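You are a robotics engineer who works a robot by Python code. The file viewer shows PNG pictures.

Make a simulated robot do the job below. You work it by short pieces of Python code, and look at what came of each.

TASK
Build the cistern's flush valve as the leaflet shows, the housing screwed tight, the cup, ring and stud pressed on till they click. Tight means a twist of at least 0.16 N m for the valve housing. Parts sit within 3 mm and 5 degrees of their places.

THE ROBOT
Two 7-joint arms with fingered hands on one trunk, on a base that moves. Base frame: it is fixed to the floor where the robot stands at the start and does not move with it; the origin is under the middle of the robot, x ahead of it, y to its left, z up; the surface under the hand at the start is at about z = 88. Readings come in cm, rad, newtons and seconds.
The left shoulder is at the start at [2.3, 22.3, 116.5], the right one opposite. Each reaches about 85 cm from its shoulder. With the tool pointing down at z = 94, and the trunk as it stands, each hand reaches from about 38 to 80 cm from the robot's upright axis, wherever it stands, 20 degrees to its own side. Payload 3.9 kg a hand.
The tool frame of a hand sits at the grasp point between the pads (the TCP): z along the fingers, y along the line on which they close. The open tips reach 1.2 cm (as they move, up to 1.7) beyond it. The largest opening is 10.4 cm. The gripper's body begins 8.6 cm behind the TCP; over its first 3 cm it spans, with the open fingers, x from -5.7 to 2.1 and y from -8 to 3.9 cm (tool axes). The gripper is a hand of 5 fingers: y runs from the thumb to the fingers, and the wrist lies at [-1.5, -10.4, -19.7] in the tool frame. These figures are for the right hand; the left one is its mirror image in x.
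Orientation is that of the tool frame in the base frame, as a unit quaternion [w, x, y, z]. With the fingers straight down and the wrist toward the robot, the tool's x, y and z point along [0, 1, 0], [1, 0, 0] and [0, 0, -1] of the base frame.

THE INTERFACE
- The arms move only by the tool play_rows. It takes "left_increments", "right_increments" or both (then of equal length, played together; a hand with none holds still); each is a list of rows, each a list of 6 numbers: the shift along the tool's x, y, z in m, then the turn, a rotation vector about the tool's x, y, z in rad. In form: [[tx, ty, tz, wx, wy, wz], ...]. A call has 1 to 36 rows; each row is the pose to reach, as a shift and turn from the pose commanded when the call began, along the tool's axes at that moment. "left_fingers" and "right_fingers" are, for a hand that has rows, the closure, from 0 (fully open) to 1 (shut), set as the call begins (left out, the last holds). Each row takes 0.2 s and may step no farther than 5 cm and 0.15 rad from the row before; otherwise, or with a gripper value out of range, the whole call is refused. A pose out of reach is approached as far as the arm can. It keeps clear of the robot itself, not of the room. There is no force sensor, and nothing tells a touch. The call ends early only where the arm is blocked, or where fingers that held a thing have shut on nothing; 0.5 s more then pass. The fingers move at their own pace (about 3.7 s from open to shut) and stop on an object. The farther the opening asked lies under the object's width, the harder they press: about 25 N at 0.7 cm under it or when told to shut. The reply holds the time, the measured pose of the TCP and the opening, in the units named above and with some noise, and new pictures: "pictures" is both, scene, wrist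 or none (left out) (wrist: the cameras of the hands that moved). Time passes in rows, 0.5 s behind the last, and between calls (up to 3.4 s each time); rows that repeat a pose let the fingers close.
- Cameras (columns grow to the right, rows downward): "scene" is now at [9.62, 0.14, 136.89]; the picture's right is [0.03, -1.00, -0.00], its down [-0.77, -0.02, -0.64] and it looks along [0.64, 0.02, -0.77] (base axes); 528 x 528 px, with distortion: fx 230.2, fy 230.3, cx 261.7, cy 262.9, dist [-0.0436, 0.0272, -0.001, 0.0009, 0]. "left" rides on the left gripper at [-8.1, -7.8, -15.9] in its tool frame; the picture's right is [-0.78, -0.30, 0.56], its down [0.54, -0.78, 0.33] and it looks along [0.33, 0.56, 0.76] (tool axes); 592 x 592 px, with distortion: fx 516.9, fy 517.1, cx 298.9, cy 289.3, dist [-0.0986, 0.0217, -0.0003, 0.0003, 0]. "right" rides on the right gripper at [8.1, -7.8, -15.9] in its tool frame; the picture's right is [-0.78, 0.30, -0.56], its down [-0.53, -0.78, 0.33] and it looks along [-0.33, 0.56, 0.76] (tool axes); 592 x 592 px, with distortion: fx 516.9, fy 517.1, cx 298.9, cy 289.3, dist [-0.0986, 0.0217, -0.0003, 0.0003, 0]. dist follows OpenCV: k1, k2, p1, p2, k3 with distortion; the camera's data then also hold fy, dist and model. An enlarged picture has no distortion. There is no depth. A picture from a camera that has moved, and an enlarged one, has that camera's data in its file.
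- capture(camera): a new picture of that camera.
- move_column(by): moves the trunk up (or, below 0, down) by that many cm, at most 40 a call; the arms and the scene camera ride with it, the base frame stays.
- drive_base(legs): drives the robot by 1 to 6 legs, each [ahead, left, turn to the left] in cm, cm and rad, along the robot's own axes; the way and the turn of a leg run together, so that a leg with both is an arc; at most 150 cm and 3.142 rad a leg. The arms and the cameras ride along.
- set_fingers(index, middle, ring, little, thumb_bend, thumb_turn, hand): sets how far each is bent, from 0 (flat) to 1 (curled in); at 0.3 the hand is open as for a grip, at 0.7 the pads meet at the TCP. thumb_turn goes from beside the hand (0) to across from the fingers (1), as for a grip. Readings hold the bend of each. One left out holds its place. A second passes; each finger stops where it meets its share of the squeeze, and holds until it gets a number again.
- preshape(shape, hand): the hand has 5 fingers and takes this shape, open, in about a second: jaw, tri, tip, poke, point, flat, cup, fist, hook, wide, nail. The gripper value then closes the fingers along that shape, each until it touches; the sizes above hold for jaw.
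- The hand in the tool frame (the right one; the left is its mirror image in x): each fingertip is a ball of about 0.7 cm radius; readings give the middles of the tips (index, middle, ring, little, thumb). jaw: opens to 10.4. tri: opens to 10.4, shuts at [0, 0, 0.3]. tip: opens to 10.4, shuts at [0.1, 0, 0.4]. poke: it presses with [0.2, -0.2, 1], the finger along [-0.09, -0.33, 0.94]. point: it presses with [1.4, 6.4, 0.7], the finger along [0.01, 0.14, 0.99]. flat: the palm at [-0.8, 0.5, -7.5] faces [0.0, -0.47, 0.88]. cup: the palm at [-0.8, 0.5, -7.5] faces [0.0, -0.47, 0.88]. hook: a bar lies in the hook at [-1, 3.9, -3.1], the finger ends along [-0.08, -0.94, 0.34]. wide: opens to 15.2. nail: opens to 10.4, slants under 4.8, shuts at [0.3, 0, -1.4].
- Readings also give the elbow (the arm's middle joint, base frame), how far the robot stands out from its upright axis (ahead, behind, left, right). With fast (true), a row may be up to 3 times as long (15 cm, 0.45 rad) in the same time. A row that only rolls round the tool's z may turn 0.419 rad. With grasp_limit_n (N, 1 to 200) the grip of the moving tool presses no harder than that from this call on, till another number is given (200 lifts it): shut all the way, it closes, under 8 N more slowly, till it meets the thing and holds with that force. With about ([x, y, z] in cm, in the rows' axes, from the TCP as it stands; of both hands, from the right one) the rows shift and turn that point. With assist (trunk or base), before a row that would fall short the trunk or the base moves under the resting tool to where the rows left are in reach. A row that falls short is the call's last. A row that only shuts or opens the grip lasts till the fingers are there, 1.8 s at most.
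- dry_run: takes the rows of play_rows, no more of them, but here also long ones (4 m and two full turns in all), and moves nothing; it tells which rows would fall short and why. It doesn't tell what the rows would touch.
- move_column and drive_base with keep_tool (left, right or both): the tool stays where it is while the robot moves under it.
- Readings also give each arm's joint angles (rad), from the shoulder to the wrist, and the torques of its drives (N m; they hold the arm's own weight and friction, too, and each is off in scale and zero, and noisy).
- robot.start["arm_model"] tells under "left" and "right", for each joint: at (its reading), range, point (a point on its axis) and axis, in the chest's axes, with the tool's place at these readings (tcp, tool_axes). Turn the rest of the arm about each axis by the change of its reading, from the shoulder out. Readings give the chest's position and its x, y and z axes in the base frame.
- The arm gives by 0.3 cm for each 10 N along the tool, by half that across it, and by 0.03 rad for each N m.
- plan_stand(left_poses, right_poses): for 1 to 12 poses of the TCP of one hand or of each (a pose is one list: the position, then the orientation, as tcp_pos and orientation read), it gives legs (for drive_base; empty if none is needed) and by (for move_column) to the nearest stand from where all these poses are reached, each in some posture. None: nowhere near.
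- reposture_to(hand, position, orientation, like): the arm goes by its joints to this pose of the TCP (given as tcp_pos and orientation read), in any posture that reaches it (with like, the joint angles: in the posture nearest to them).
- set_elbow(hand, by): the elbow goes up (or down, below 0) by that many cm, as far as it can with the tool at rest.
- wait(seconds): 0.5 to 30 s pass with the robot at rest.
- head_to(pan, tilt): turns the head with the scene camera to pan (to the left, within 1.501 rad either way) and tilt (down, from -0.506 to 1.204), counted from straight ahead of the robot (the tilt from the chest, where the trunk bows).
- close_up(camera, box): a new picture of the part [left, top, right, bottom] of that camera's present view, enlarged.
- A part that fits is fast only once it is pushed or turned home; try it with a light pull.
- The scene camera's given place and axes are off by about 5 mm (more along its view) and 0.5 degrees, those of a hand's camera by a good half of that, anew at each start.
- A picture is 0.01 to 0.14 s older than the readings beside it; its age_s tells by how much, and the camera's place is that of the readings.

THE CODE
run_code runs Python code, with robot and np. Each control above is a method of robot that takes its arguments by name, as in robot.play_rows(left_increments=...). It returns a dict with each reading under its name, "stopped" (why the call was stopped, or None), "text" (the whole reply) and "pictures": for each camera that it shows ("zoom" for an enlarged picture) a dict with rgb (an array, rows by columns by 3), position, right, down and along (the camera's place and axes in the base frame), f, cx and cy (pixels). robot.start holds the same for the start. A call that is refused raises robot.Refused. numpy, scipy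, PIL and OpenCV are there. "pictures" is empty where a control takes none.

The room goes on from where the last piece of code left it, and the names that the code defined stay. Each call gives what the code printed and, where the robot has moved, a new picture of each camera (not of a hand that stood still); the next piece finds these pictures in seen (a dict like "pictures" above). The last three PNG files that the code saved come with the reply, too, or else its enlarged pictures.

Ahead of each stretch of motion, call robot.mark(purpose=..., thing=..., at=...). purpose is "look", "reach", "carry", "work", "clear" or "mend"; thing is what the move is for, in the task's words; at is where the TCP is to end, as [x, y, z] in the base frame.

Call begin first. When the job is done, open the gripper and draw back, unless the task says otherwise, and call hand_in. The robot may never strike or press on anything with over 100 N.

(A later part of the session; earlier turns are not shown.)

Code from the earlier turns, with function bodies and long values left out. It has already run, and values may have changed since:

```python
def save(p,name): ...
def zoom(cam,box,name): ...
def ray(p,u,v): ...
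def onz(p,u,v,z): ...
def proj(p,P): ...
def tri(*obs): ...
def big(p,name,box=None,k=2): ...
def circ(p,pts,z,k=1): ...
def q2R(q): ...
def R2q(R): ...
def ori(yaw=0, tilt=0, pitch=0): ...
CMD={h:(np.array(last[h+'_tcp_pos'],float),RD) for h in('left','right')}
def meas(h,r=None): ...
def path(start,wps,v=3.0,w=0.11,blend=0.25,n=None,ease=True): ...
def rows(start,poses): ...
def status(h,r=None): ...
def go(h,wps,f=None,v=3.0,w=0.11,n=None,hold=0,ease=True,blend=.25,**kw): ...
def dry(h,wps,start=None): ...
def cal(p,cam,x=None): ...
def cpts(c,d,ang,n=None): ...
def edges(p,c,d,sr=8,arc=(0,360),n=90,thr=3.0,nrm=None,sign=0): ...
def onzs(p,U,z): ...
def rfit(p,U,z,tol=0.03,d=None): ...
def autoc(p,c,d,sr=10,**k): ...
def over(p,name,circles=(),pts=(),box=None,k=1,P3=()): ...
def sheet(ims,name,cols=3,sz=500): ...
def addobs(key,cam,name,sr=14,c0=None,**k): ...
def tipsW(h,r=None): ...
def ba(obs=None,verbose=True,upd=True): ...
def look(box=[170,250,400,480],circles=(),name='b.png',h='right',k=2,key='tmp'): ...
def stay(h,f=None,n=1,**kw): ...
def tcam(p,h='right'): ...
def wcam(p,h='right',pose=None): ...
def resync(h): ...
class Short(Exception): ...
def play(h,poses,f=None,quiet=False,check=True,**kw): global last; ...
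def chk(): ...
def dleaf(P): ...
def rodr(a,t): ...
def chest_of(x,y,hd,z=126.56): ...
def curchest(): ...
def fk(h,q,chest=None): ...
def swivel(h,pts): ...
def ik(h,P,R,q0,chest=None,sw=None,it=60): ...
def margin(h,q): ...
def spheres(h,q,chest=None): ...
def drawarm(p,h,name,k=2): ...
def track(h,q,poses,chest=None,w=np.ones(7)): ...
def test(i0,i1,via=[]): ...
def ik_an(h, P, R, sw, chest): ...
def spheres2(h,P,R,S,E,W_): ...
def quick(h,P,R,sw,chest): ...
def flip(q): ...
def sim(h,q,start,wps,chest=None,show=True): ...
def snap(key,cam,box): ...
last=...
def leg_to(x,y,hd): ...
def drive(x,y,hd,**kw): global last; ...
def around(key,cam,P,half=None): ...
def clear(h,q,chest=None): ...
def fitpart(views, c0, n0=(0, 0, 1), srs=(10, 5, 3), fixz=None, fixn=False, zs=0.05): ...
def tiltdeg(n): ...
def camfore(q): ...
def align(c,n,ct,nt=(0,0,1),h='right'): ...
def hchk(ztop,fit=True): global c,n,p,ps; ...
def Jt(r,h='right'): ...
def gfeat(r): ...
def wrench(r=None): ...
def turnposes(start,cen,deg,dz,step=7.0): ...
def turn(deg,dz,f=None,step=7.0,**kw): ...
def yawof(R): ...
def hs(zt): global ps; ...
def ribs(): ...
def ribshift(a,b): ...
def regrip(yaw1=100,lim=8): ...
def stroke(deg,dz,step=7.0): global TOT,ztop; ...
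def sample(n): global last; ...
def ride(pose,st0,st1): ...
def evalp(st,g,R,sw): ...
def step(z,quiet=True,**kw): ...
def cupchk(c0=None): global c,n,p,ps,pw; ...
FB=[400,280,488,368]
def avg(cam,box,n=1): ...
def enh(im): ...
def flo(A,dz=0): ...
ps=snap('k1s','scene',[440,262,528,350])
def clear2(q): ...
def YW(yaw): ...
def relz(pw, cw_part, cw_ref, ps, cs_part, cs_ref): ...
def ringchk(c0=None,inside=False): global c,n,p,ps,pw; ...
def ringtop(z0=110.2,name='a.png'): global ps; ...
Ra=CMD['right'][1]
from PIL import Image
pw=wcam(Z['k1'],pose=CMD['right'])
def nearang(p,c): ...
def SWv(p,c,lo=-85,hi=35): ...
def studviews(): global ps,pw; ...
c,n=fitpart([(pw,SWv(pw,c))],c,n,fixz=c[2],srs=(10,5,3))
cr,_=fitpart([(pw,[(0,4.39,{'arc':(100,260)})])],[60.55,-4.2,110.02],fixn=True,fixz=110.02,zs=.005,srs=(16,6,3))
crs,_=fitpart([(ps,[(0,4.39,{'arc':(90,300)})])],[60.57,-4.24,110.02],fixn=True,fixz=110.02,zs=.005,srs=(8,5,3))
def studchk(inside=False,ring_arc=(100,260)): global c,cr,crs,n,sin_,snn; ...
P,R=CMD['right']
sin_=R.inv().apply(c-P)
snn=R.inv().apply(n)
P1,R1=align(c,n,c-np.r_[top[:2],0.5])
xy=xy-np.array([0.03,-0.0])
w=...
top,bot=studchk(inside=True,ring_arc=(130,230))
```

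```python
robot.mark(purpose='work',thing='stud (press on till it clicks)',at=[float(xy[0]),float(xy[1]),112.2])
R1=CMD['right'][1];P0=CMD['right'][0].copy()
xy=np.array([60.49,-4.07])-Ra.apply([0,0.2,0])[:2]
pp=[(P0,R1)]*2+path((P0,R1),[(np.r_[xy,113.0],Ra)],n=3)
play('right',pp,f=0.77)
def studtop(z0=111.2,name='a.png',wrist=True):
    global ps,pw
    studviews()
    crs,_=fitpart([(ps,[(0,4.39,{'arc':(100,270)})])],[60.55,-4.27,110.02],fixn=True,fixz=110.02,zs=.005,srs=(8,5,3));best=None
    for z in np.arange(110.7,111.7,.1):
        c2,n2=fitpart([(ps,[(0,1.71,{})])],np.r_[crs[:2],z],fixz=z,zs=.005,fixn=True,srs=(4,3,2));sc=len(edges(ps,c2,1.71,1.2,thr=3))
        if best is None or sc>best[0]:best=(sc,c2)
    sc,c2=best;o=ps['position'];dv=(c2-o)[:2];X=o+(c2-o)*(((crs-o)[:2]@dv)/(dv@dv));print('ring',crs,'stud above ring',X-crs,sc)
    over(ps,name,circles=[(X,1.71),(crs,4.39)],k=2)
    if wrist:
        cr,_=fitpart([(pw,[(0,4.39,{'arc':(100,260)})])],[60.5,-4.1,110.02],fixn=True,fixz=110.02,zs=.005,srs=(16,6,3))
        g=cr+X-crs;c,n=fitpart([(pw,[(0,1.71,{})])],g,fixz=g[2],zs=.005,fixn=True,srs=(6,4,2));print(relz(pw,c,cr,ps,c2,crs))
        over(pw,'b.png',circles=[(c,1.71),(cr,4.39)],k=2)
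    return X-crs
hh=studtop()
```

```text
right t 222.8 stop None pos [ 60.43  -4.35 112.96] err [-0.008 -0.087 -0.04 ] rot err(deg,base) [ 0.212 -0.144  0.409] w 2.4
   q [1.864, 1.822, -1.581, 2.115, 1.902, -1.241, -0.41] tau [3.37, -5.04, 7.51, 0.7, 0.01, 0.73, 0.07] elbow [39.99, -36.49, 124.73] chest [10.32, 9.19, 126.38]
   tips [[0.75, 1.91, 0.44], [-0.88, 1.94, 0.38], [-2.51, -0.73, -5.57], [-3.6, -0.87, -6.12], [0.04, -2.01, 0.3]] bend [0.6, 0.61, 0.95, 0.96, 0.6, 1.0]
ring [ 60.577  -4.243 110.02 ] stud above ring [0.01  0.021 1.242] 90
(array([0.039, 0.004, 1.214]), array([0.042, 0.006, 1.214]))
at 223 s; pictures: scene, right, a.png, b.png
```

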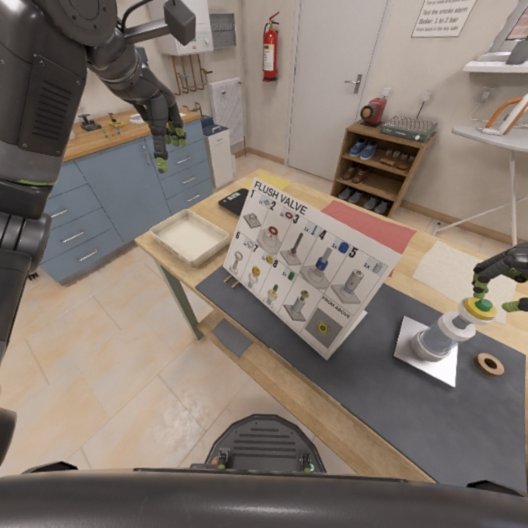

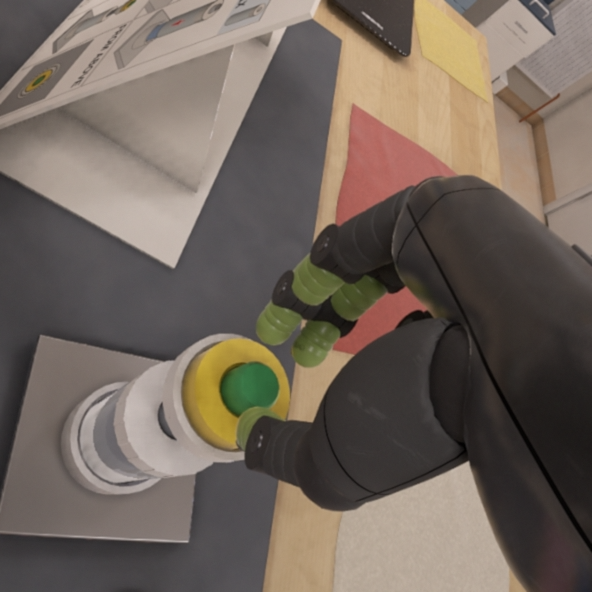

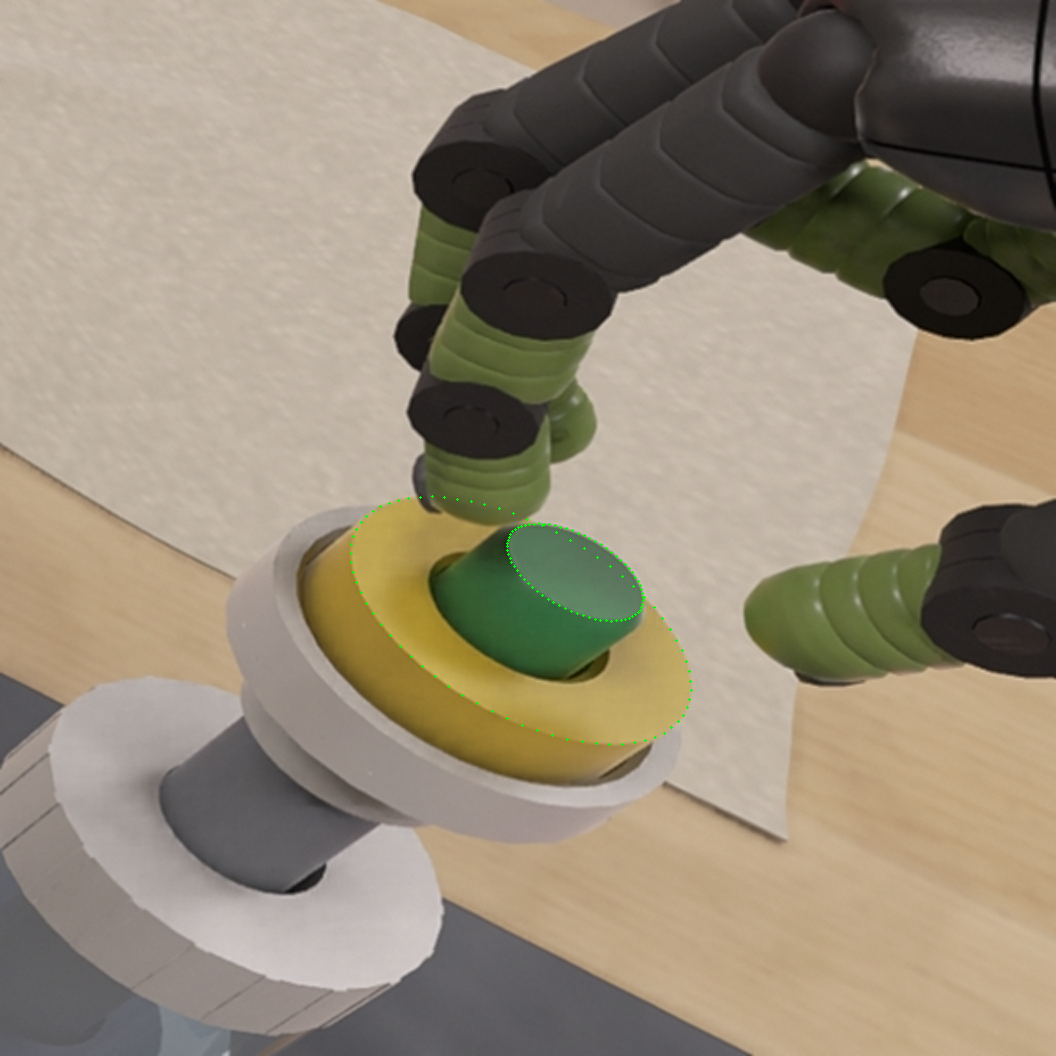

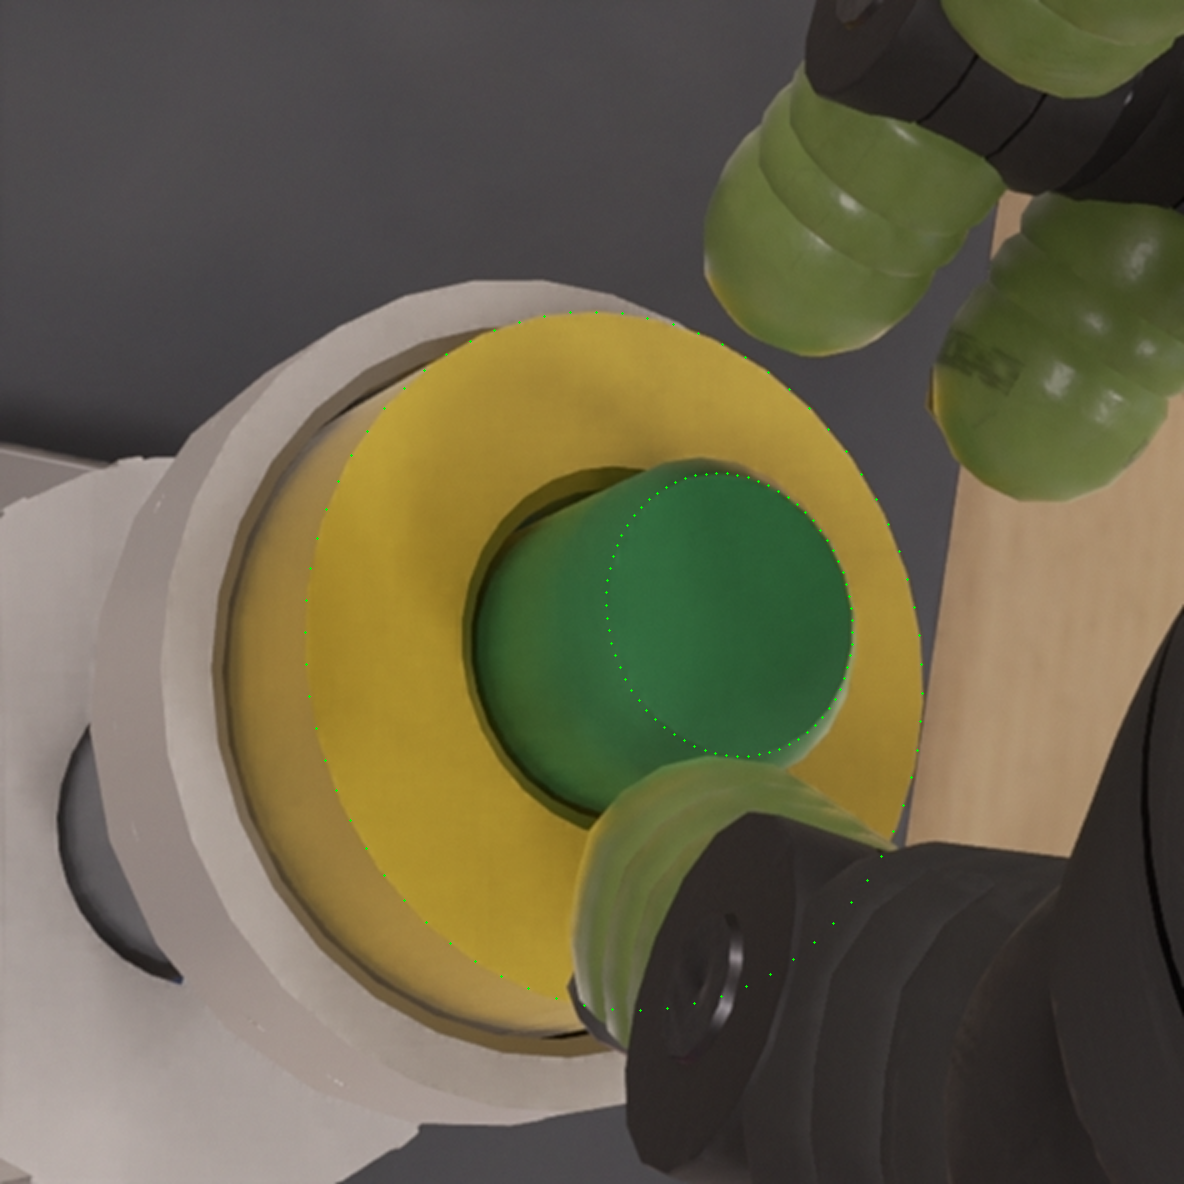

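```python
play('right',[(np.r_[xy,z],Ra) for z in (112.95,112.9,112.8,112.7,112.5,112.25)],f=1.0,grasp_limit_n=200)
print(wrench()[:3])
studviews();over(ps,'a.png',k=2);over(pw,'b.png',k=2)
```

```text
right t 225.3 stop None pos [ 60.5   -4.25 112.34] err [0.062 0.013 0.09 ] rot err(deg,base) [ 0.212 -0.144  0.409] w 0.01
   q [1.85, 1.827, -1.595, 2.117, 1.895, -1.22, -0.422] tau [2.95, -4.3, 7.04, 0.83, -0.03, 0.49, 0.13] elbow [39.45, -36.51, 124.83] chest [10.3, 9.2, 126.38]
   tips [[0.86, 0.0, 0.37], [-0.88, 0.18, 0.31], [-2.48, -0.73, -5.99], [-3.61, -0.71, -6.63], [-0.09, -0.82, 0.27]] bend [0.71, 0.71, 0.98, 0.99, 0.7, 1.0]
[0.101 0.801 1.64 ]
at 225 s; pictures: scene, right, a.png, b.png
```

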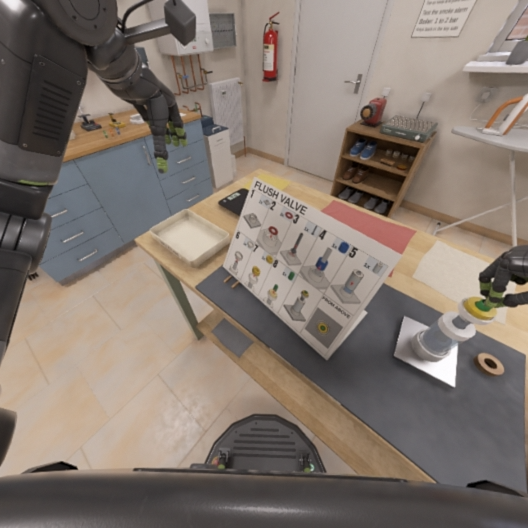

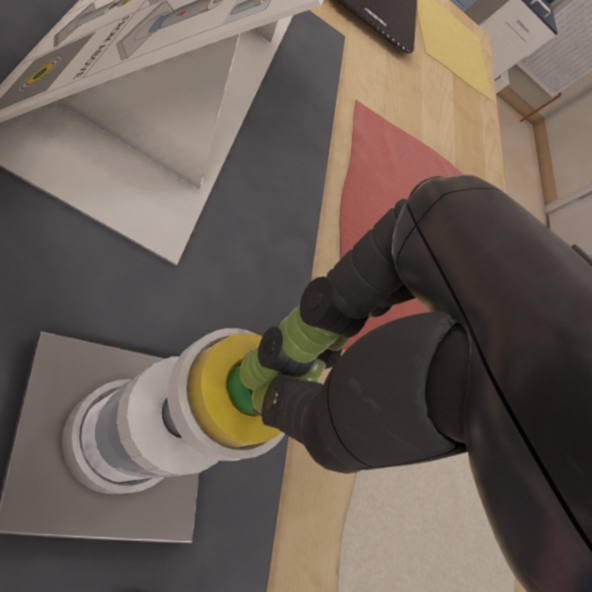

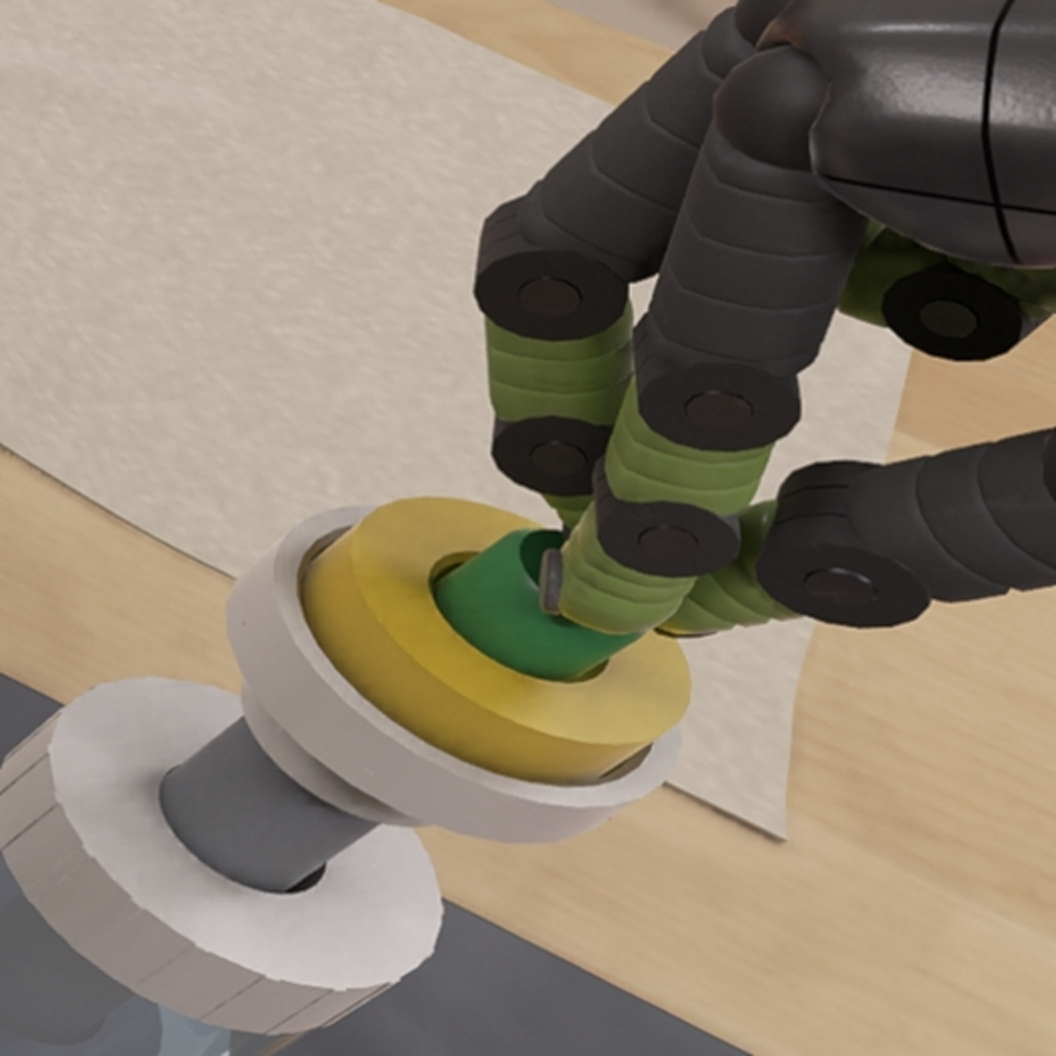

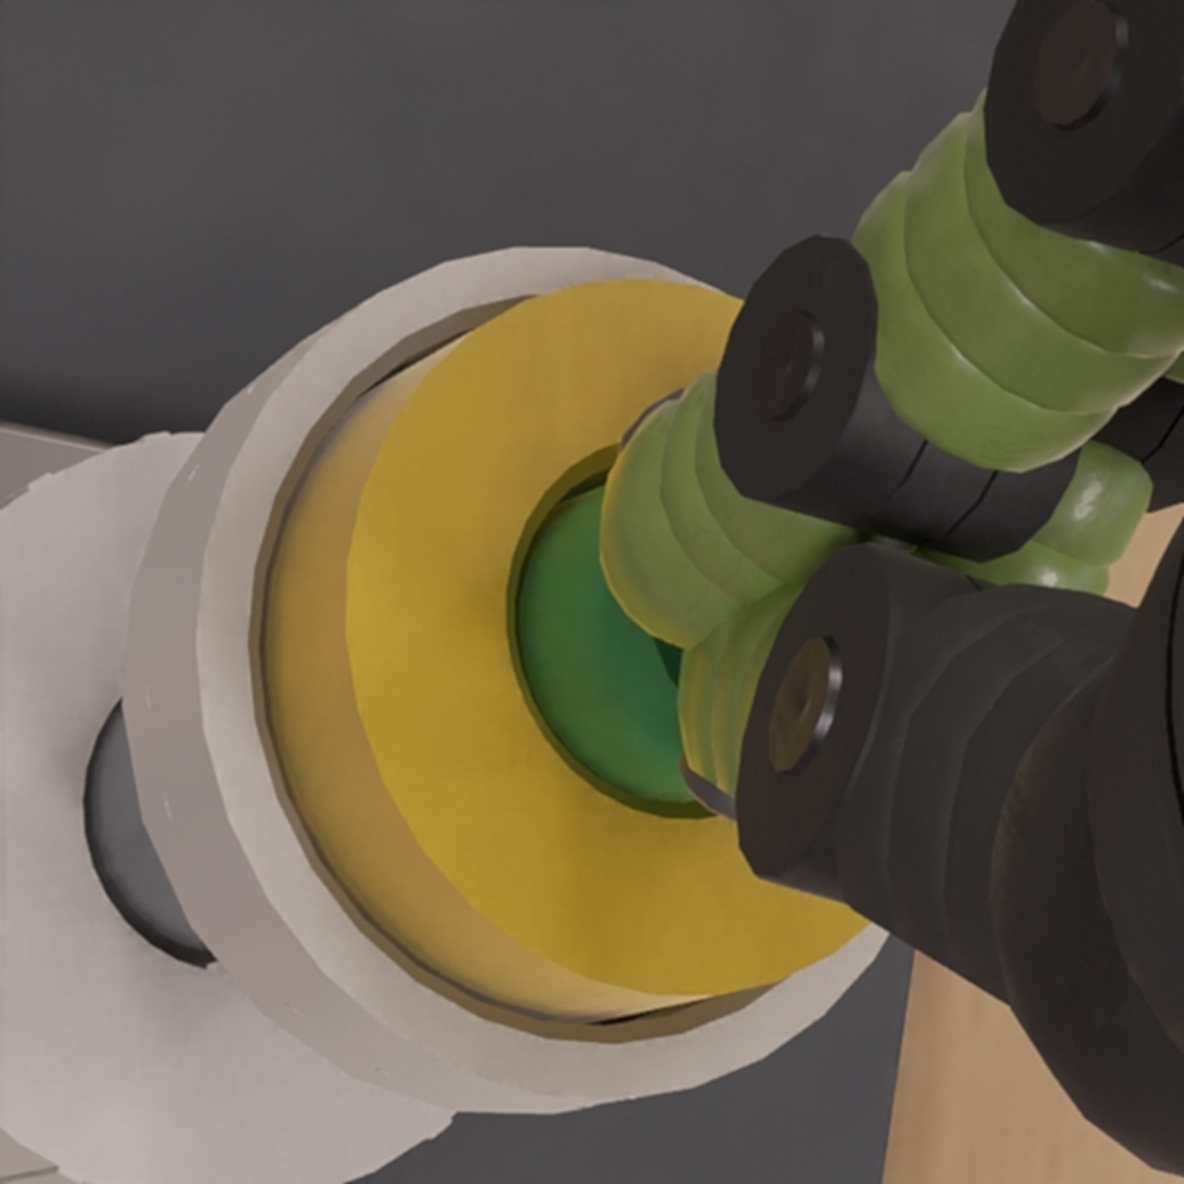

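```python
xy=xy+Ra.apply([0,0.15,0])[:2]
for z in (112.1,111.6,111.2,110.85):
    w=step(z)
    if w[2]>21 or last['right_width']>0.8: break
studviews();over(ps,'a.png',k=2);over(pw,'b.png',k=2)
```

```text
cmd 112.1 pos [ 60.51  -4.24 112.29] F [ 0.1 -1.9  3.6] w 0.01 tips [[0.91, 0.01, 0.27], [-0.8, 0.07, 0.31], [-0.01, -0.34, 0.23]]
cmd 111.6 pos [ 60.43  -4.04 112.24] F [ 0.5  0.2 14.1] w 0.01 tips [[0.66, 0.09, 0.32], [-1.04, 0.12, 0.29], [-0.17, -0.19, 0.14]]
cmd 111.2 pos [ 60.45  -4.03 112.23] F [-1.6  0.5 19.8] w 0.01 tips [[0.66, 0.09, 0.32], [-1.04, 0.12, 0.29], [-0.17, -0.19, 0.14]]
cmd 110.85 pos [ 60.43  -3.86 112.08] F [-1.6 -1.  29.3] w 0.01 tips [[0.65, -0.01, 0.3], [-1.04, 0.12, 0.29], [-0.17, -0.19, 0.14]]
at 228 s; pictures: scene, right, left, a.png, b.png
```

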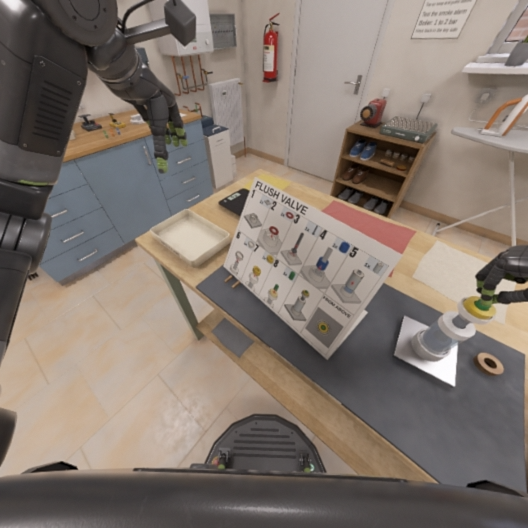

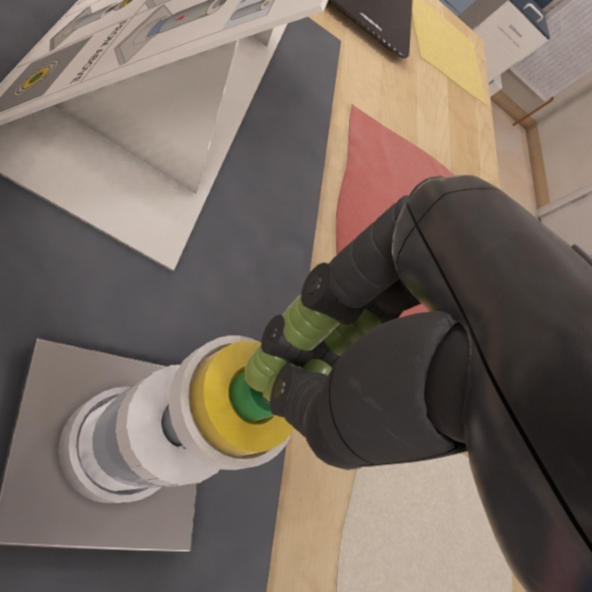

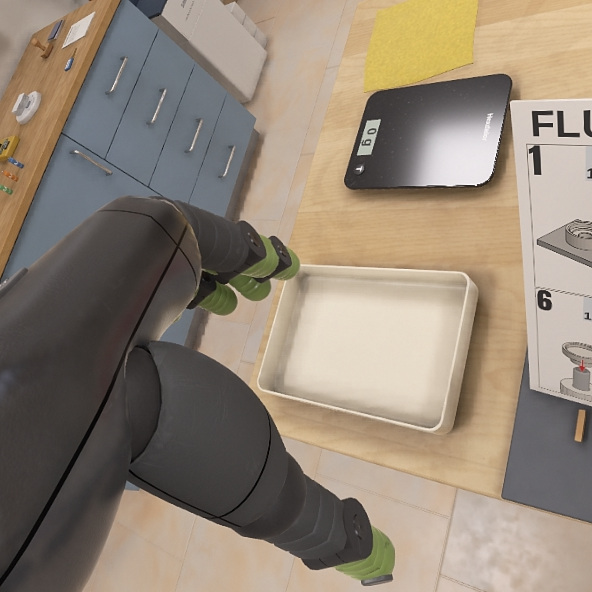

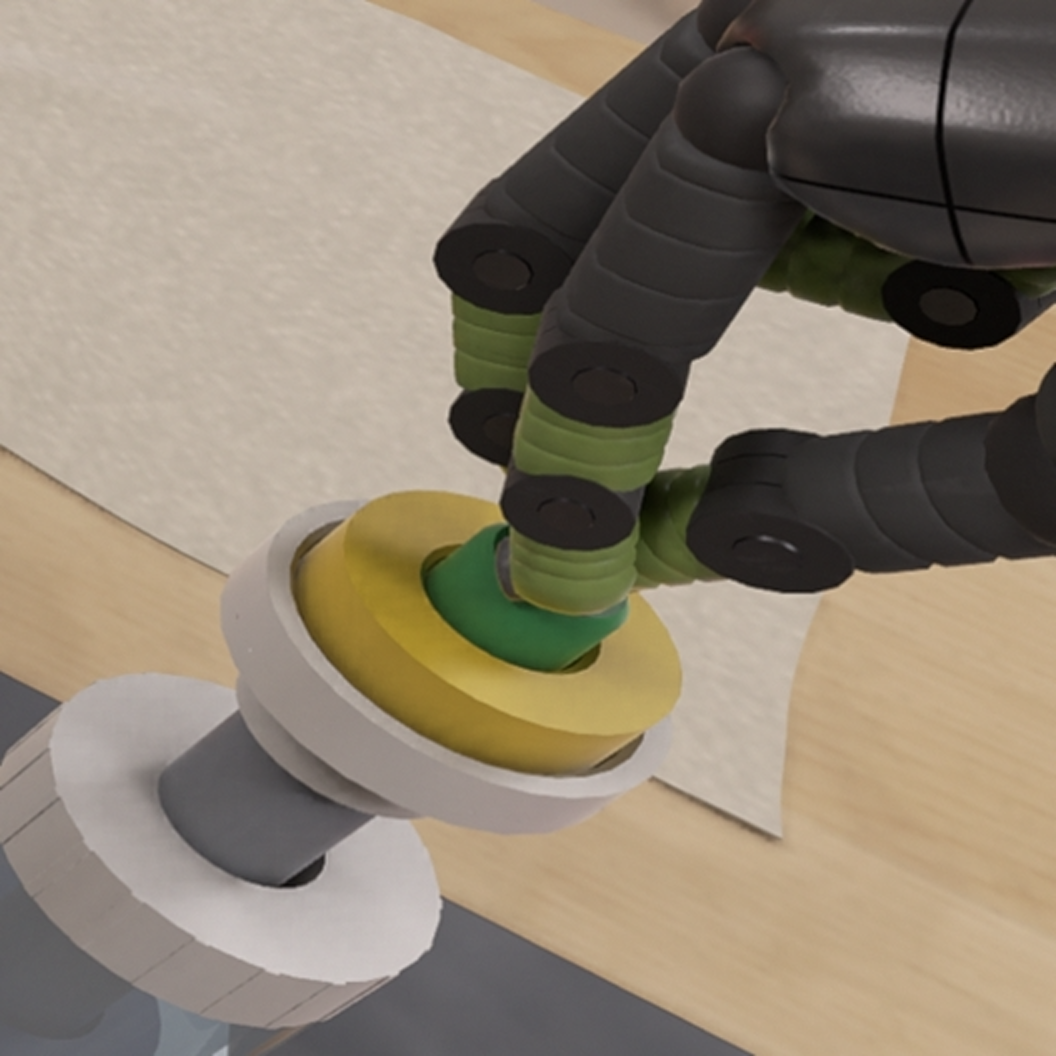

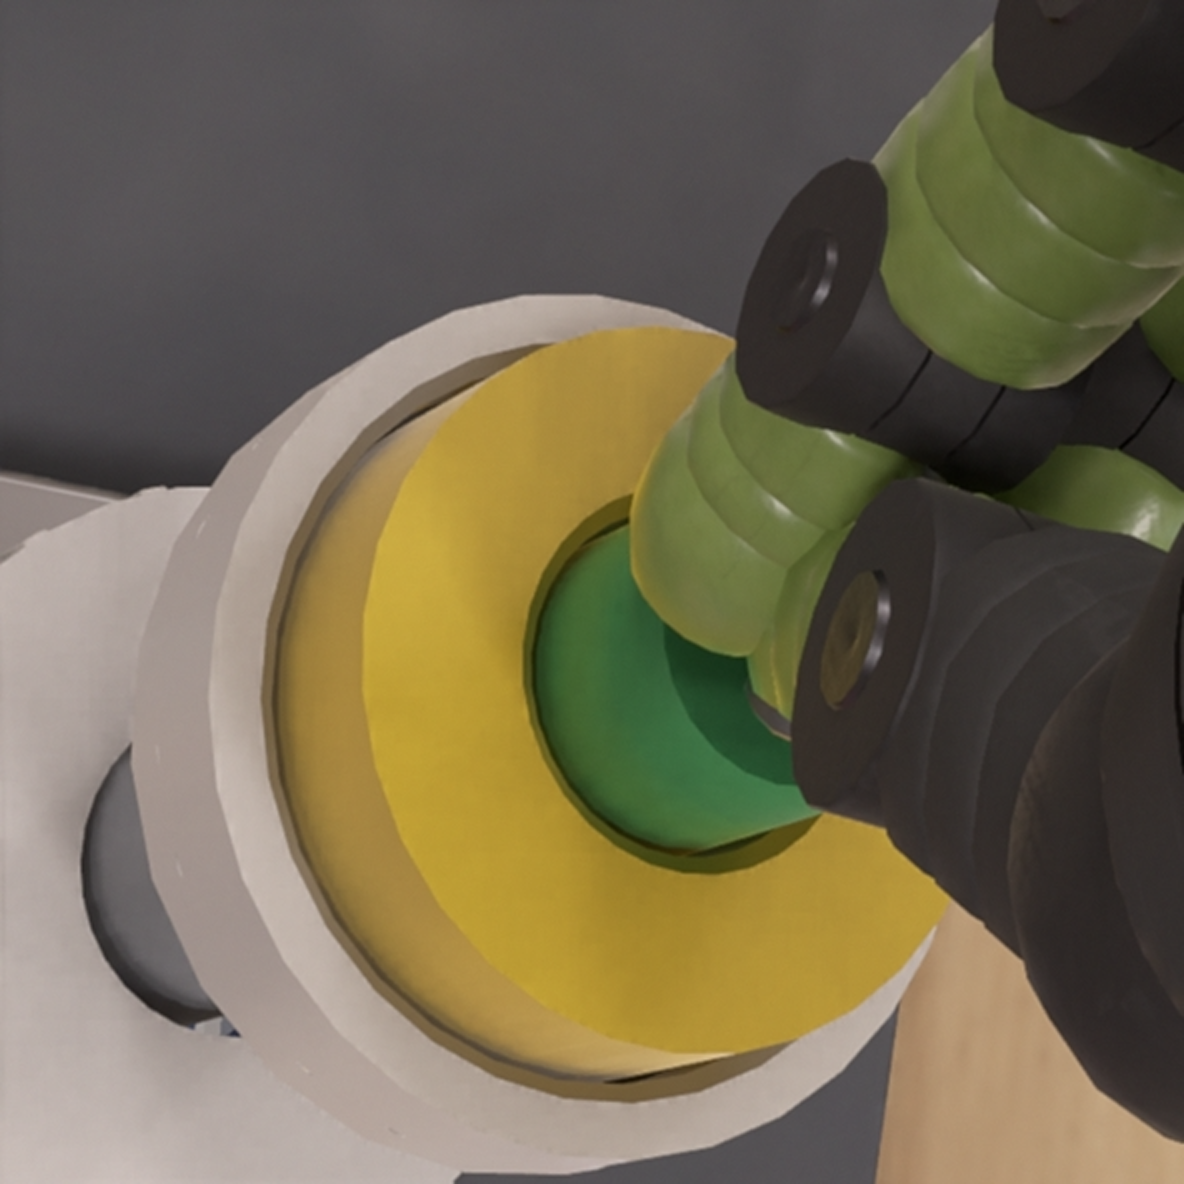

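```python
robot.mark(purpose='work',thing='stud (light pull to check the click)',at=[60.47,-4.18,111.22])
go('right',[(np.r_[xy,112.6],Ra)],v=1.0,quiet=True)
xy=np.array([60.47,-4.16])
play('right',[(np.r_[xy,z],Ra) for z in (112.65,112.65,112.6,112.4,112.0,111.55,111.25)],f=0.76)
print(wrench()[:3])
hh=studtop()
```

```text
right t 232.1 stop None pos [ 60.51  -4.25 111.25] err [ 0.04 -0.09  0.  ] rot err(deg,base) [ 0.114 -0.015  0.409] w 2.8
   q [1.843, 1.834, -1.623, 2.124, 1.881, -1.19, -0.431] tau [2.84, -3.94, 7.32, 1.36, 0.0, 0.78, 0.06] elbow [39.19, -36.61, 124.42] chest [10.24, 9.15, 126.35]
   tips [[0.94, 2.05, 0.38], [-0.9, 1.99, 0.28], [-2.54, -0.73, -5.43], [-3.72, -0.83, -6.15], [0.03, -2.07, 0.18]] bend [0.6, 0.6, 0.95, 0.97, 0.59, 1.0]
[0.861 0.214 1.91 ]
ring [ 60.585  -4.241 110.02 ] stud above ring [-0.001 -0.002  1.097] 90
(array([0.014, 0.007, 1.095]), array([ 0.001, -0.002,  1.095]))
at 232 s; pictures: scene, right, left, a.png, b.png
```

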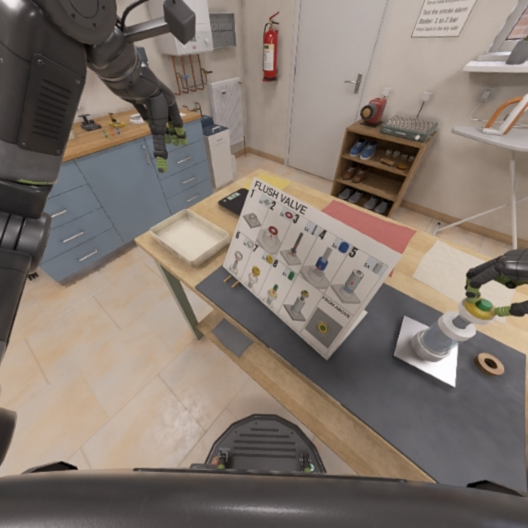

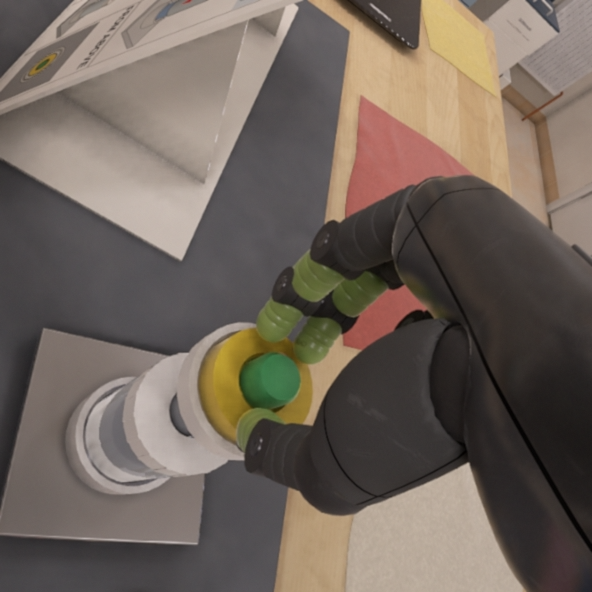

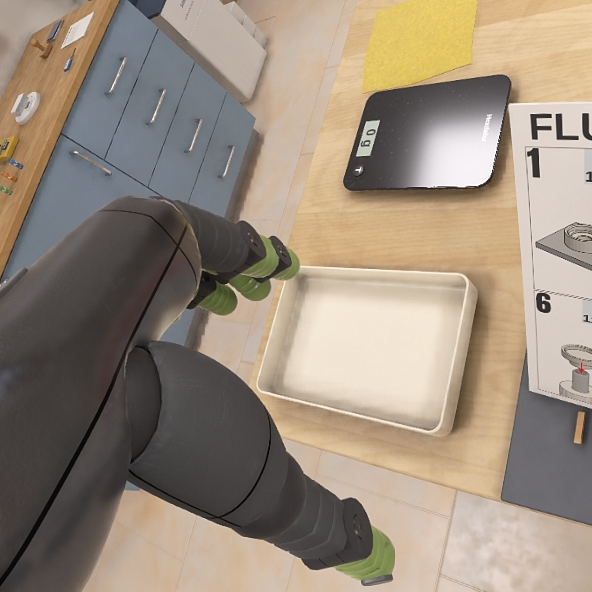

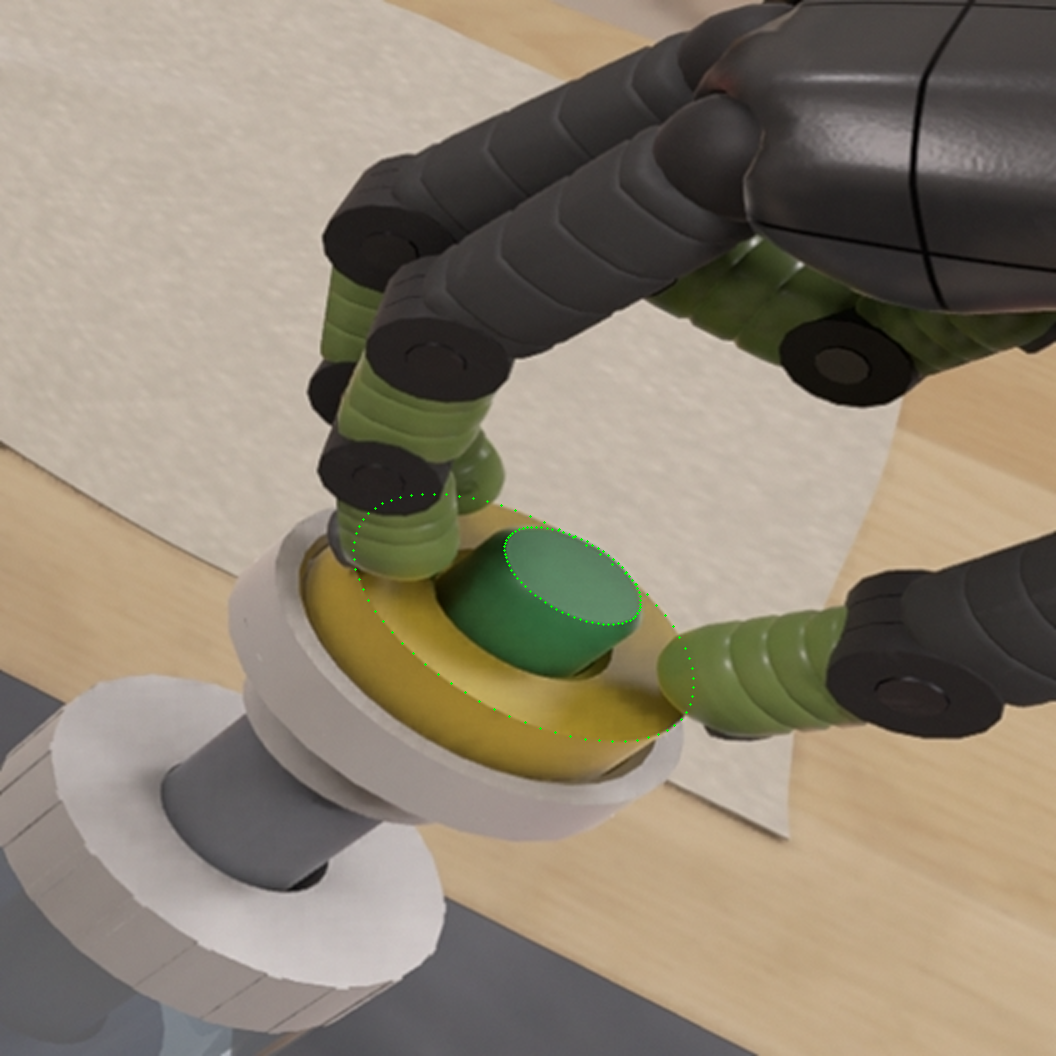

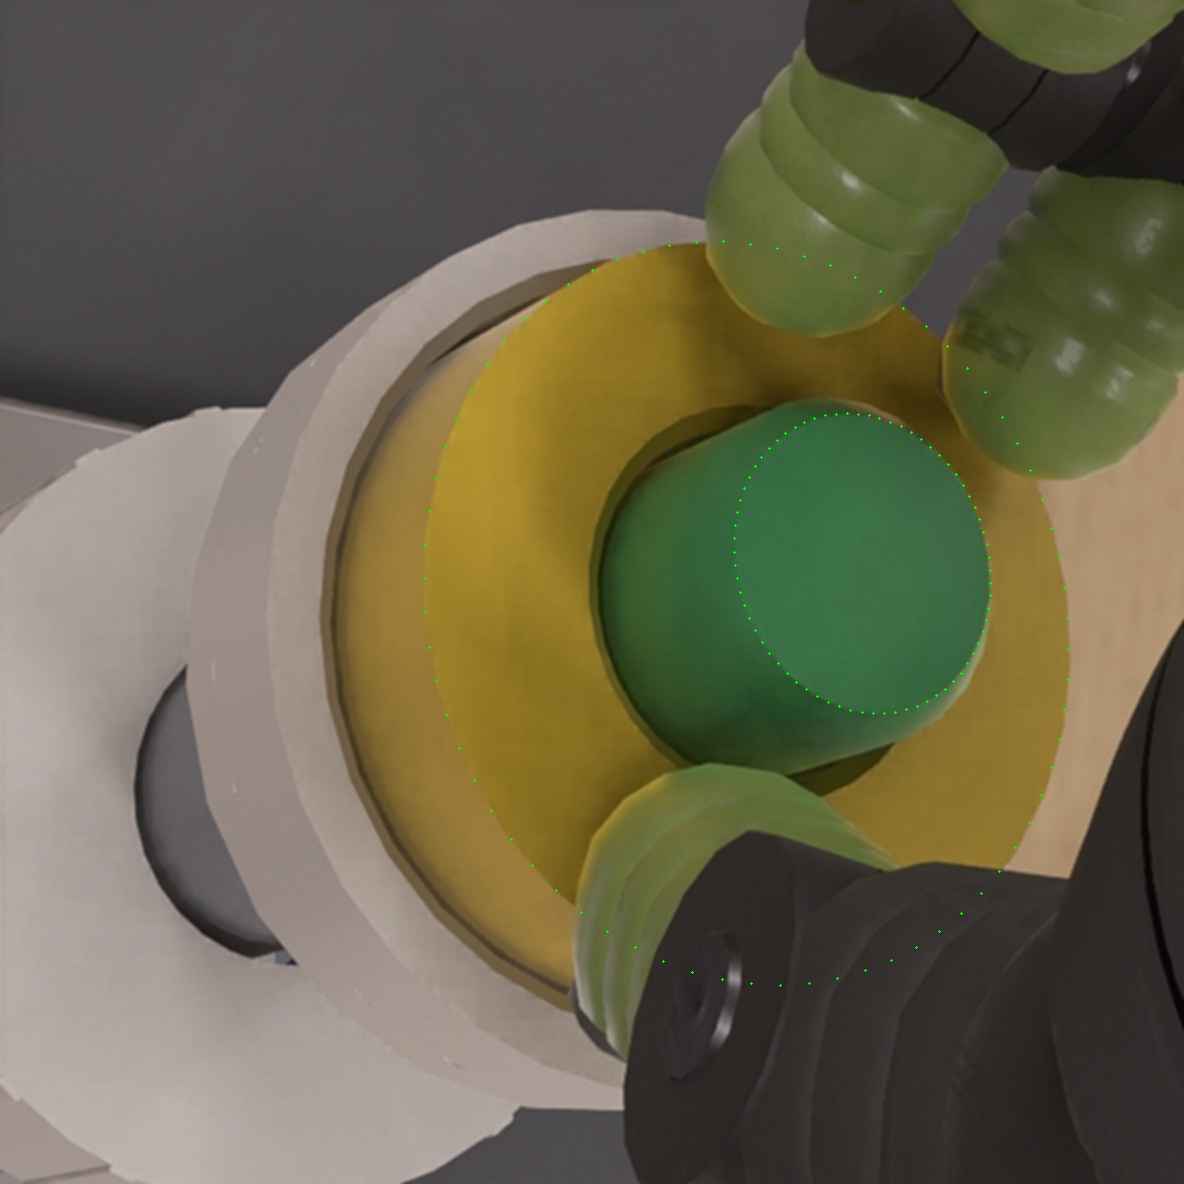

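```python
go('right',[(np.r_[xy,111.2],Ra)],f=1.0,n=1,hold=3,grasp_limit_n=9)
print(wrench()[:3])
A0=avg('scene',FB);studviews();over(ps,'c.png',k=1);s0=ps['rgb'].copy()
w=step(111.7)
A1=avg('scene',FB);studviews()
Image.fromarray(np.hstack([s0,ps['rgb']])).resize((2112,1056),Image.LANCZOS).save('a.png')
Image.fromarray(np.hstack([np.array(flo(A0)),np.array(flo(A1))])).save('b.png');over(pw,'c.png',k=2)
```

```text
right t 234.5 stop None pos [ 60.51  -4.24 111.3 ] err [ 0.04 -0.08  0.1 ] rot err(deg,base) [ 0.227 -0.03   0.409] w 0.98
   q [1.843, 1.834, -1.621, 2.124, 1.883, -1.192, -0.433] tau [3.14, -4.03, 6.96, 1.14, -0.07, 0.43, 0.06] elbow [39.19, -36.61, 124.42] chest [10.22, 9.17, 126.34]
   tips [[0.92, 1.01, 0.44], [-0.79, 1.04, 0.43], [-2.52, -0.57, -6.61], [-3.68, -0.5, -7.06], [0.0, -1.64, 0.23]] bend [0.67, 0.67, 1.0, 1.0, 0.64, 1.0]
[0.712 1.096 1.728]
cmd 111.7 pos [ 60.51  -4.06 111.65] F [ 1.8  1.3 -2.1] w 0.98 tips [[0.92, 1.01, 0.44], [-0.89, 1.08, 0.39], [-0.03, -1.62, 0.26]]
at 236 s; pictures: scene, right, b.png, c.png
```

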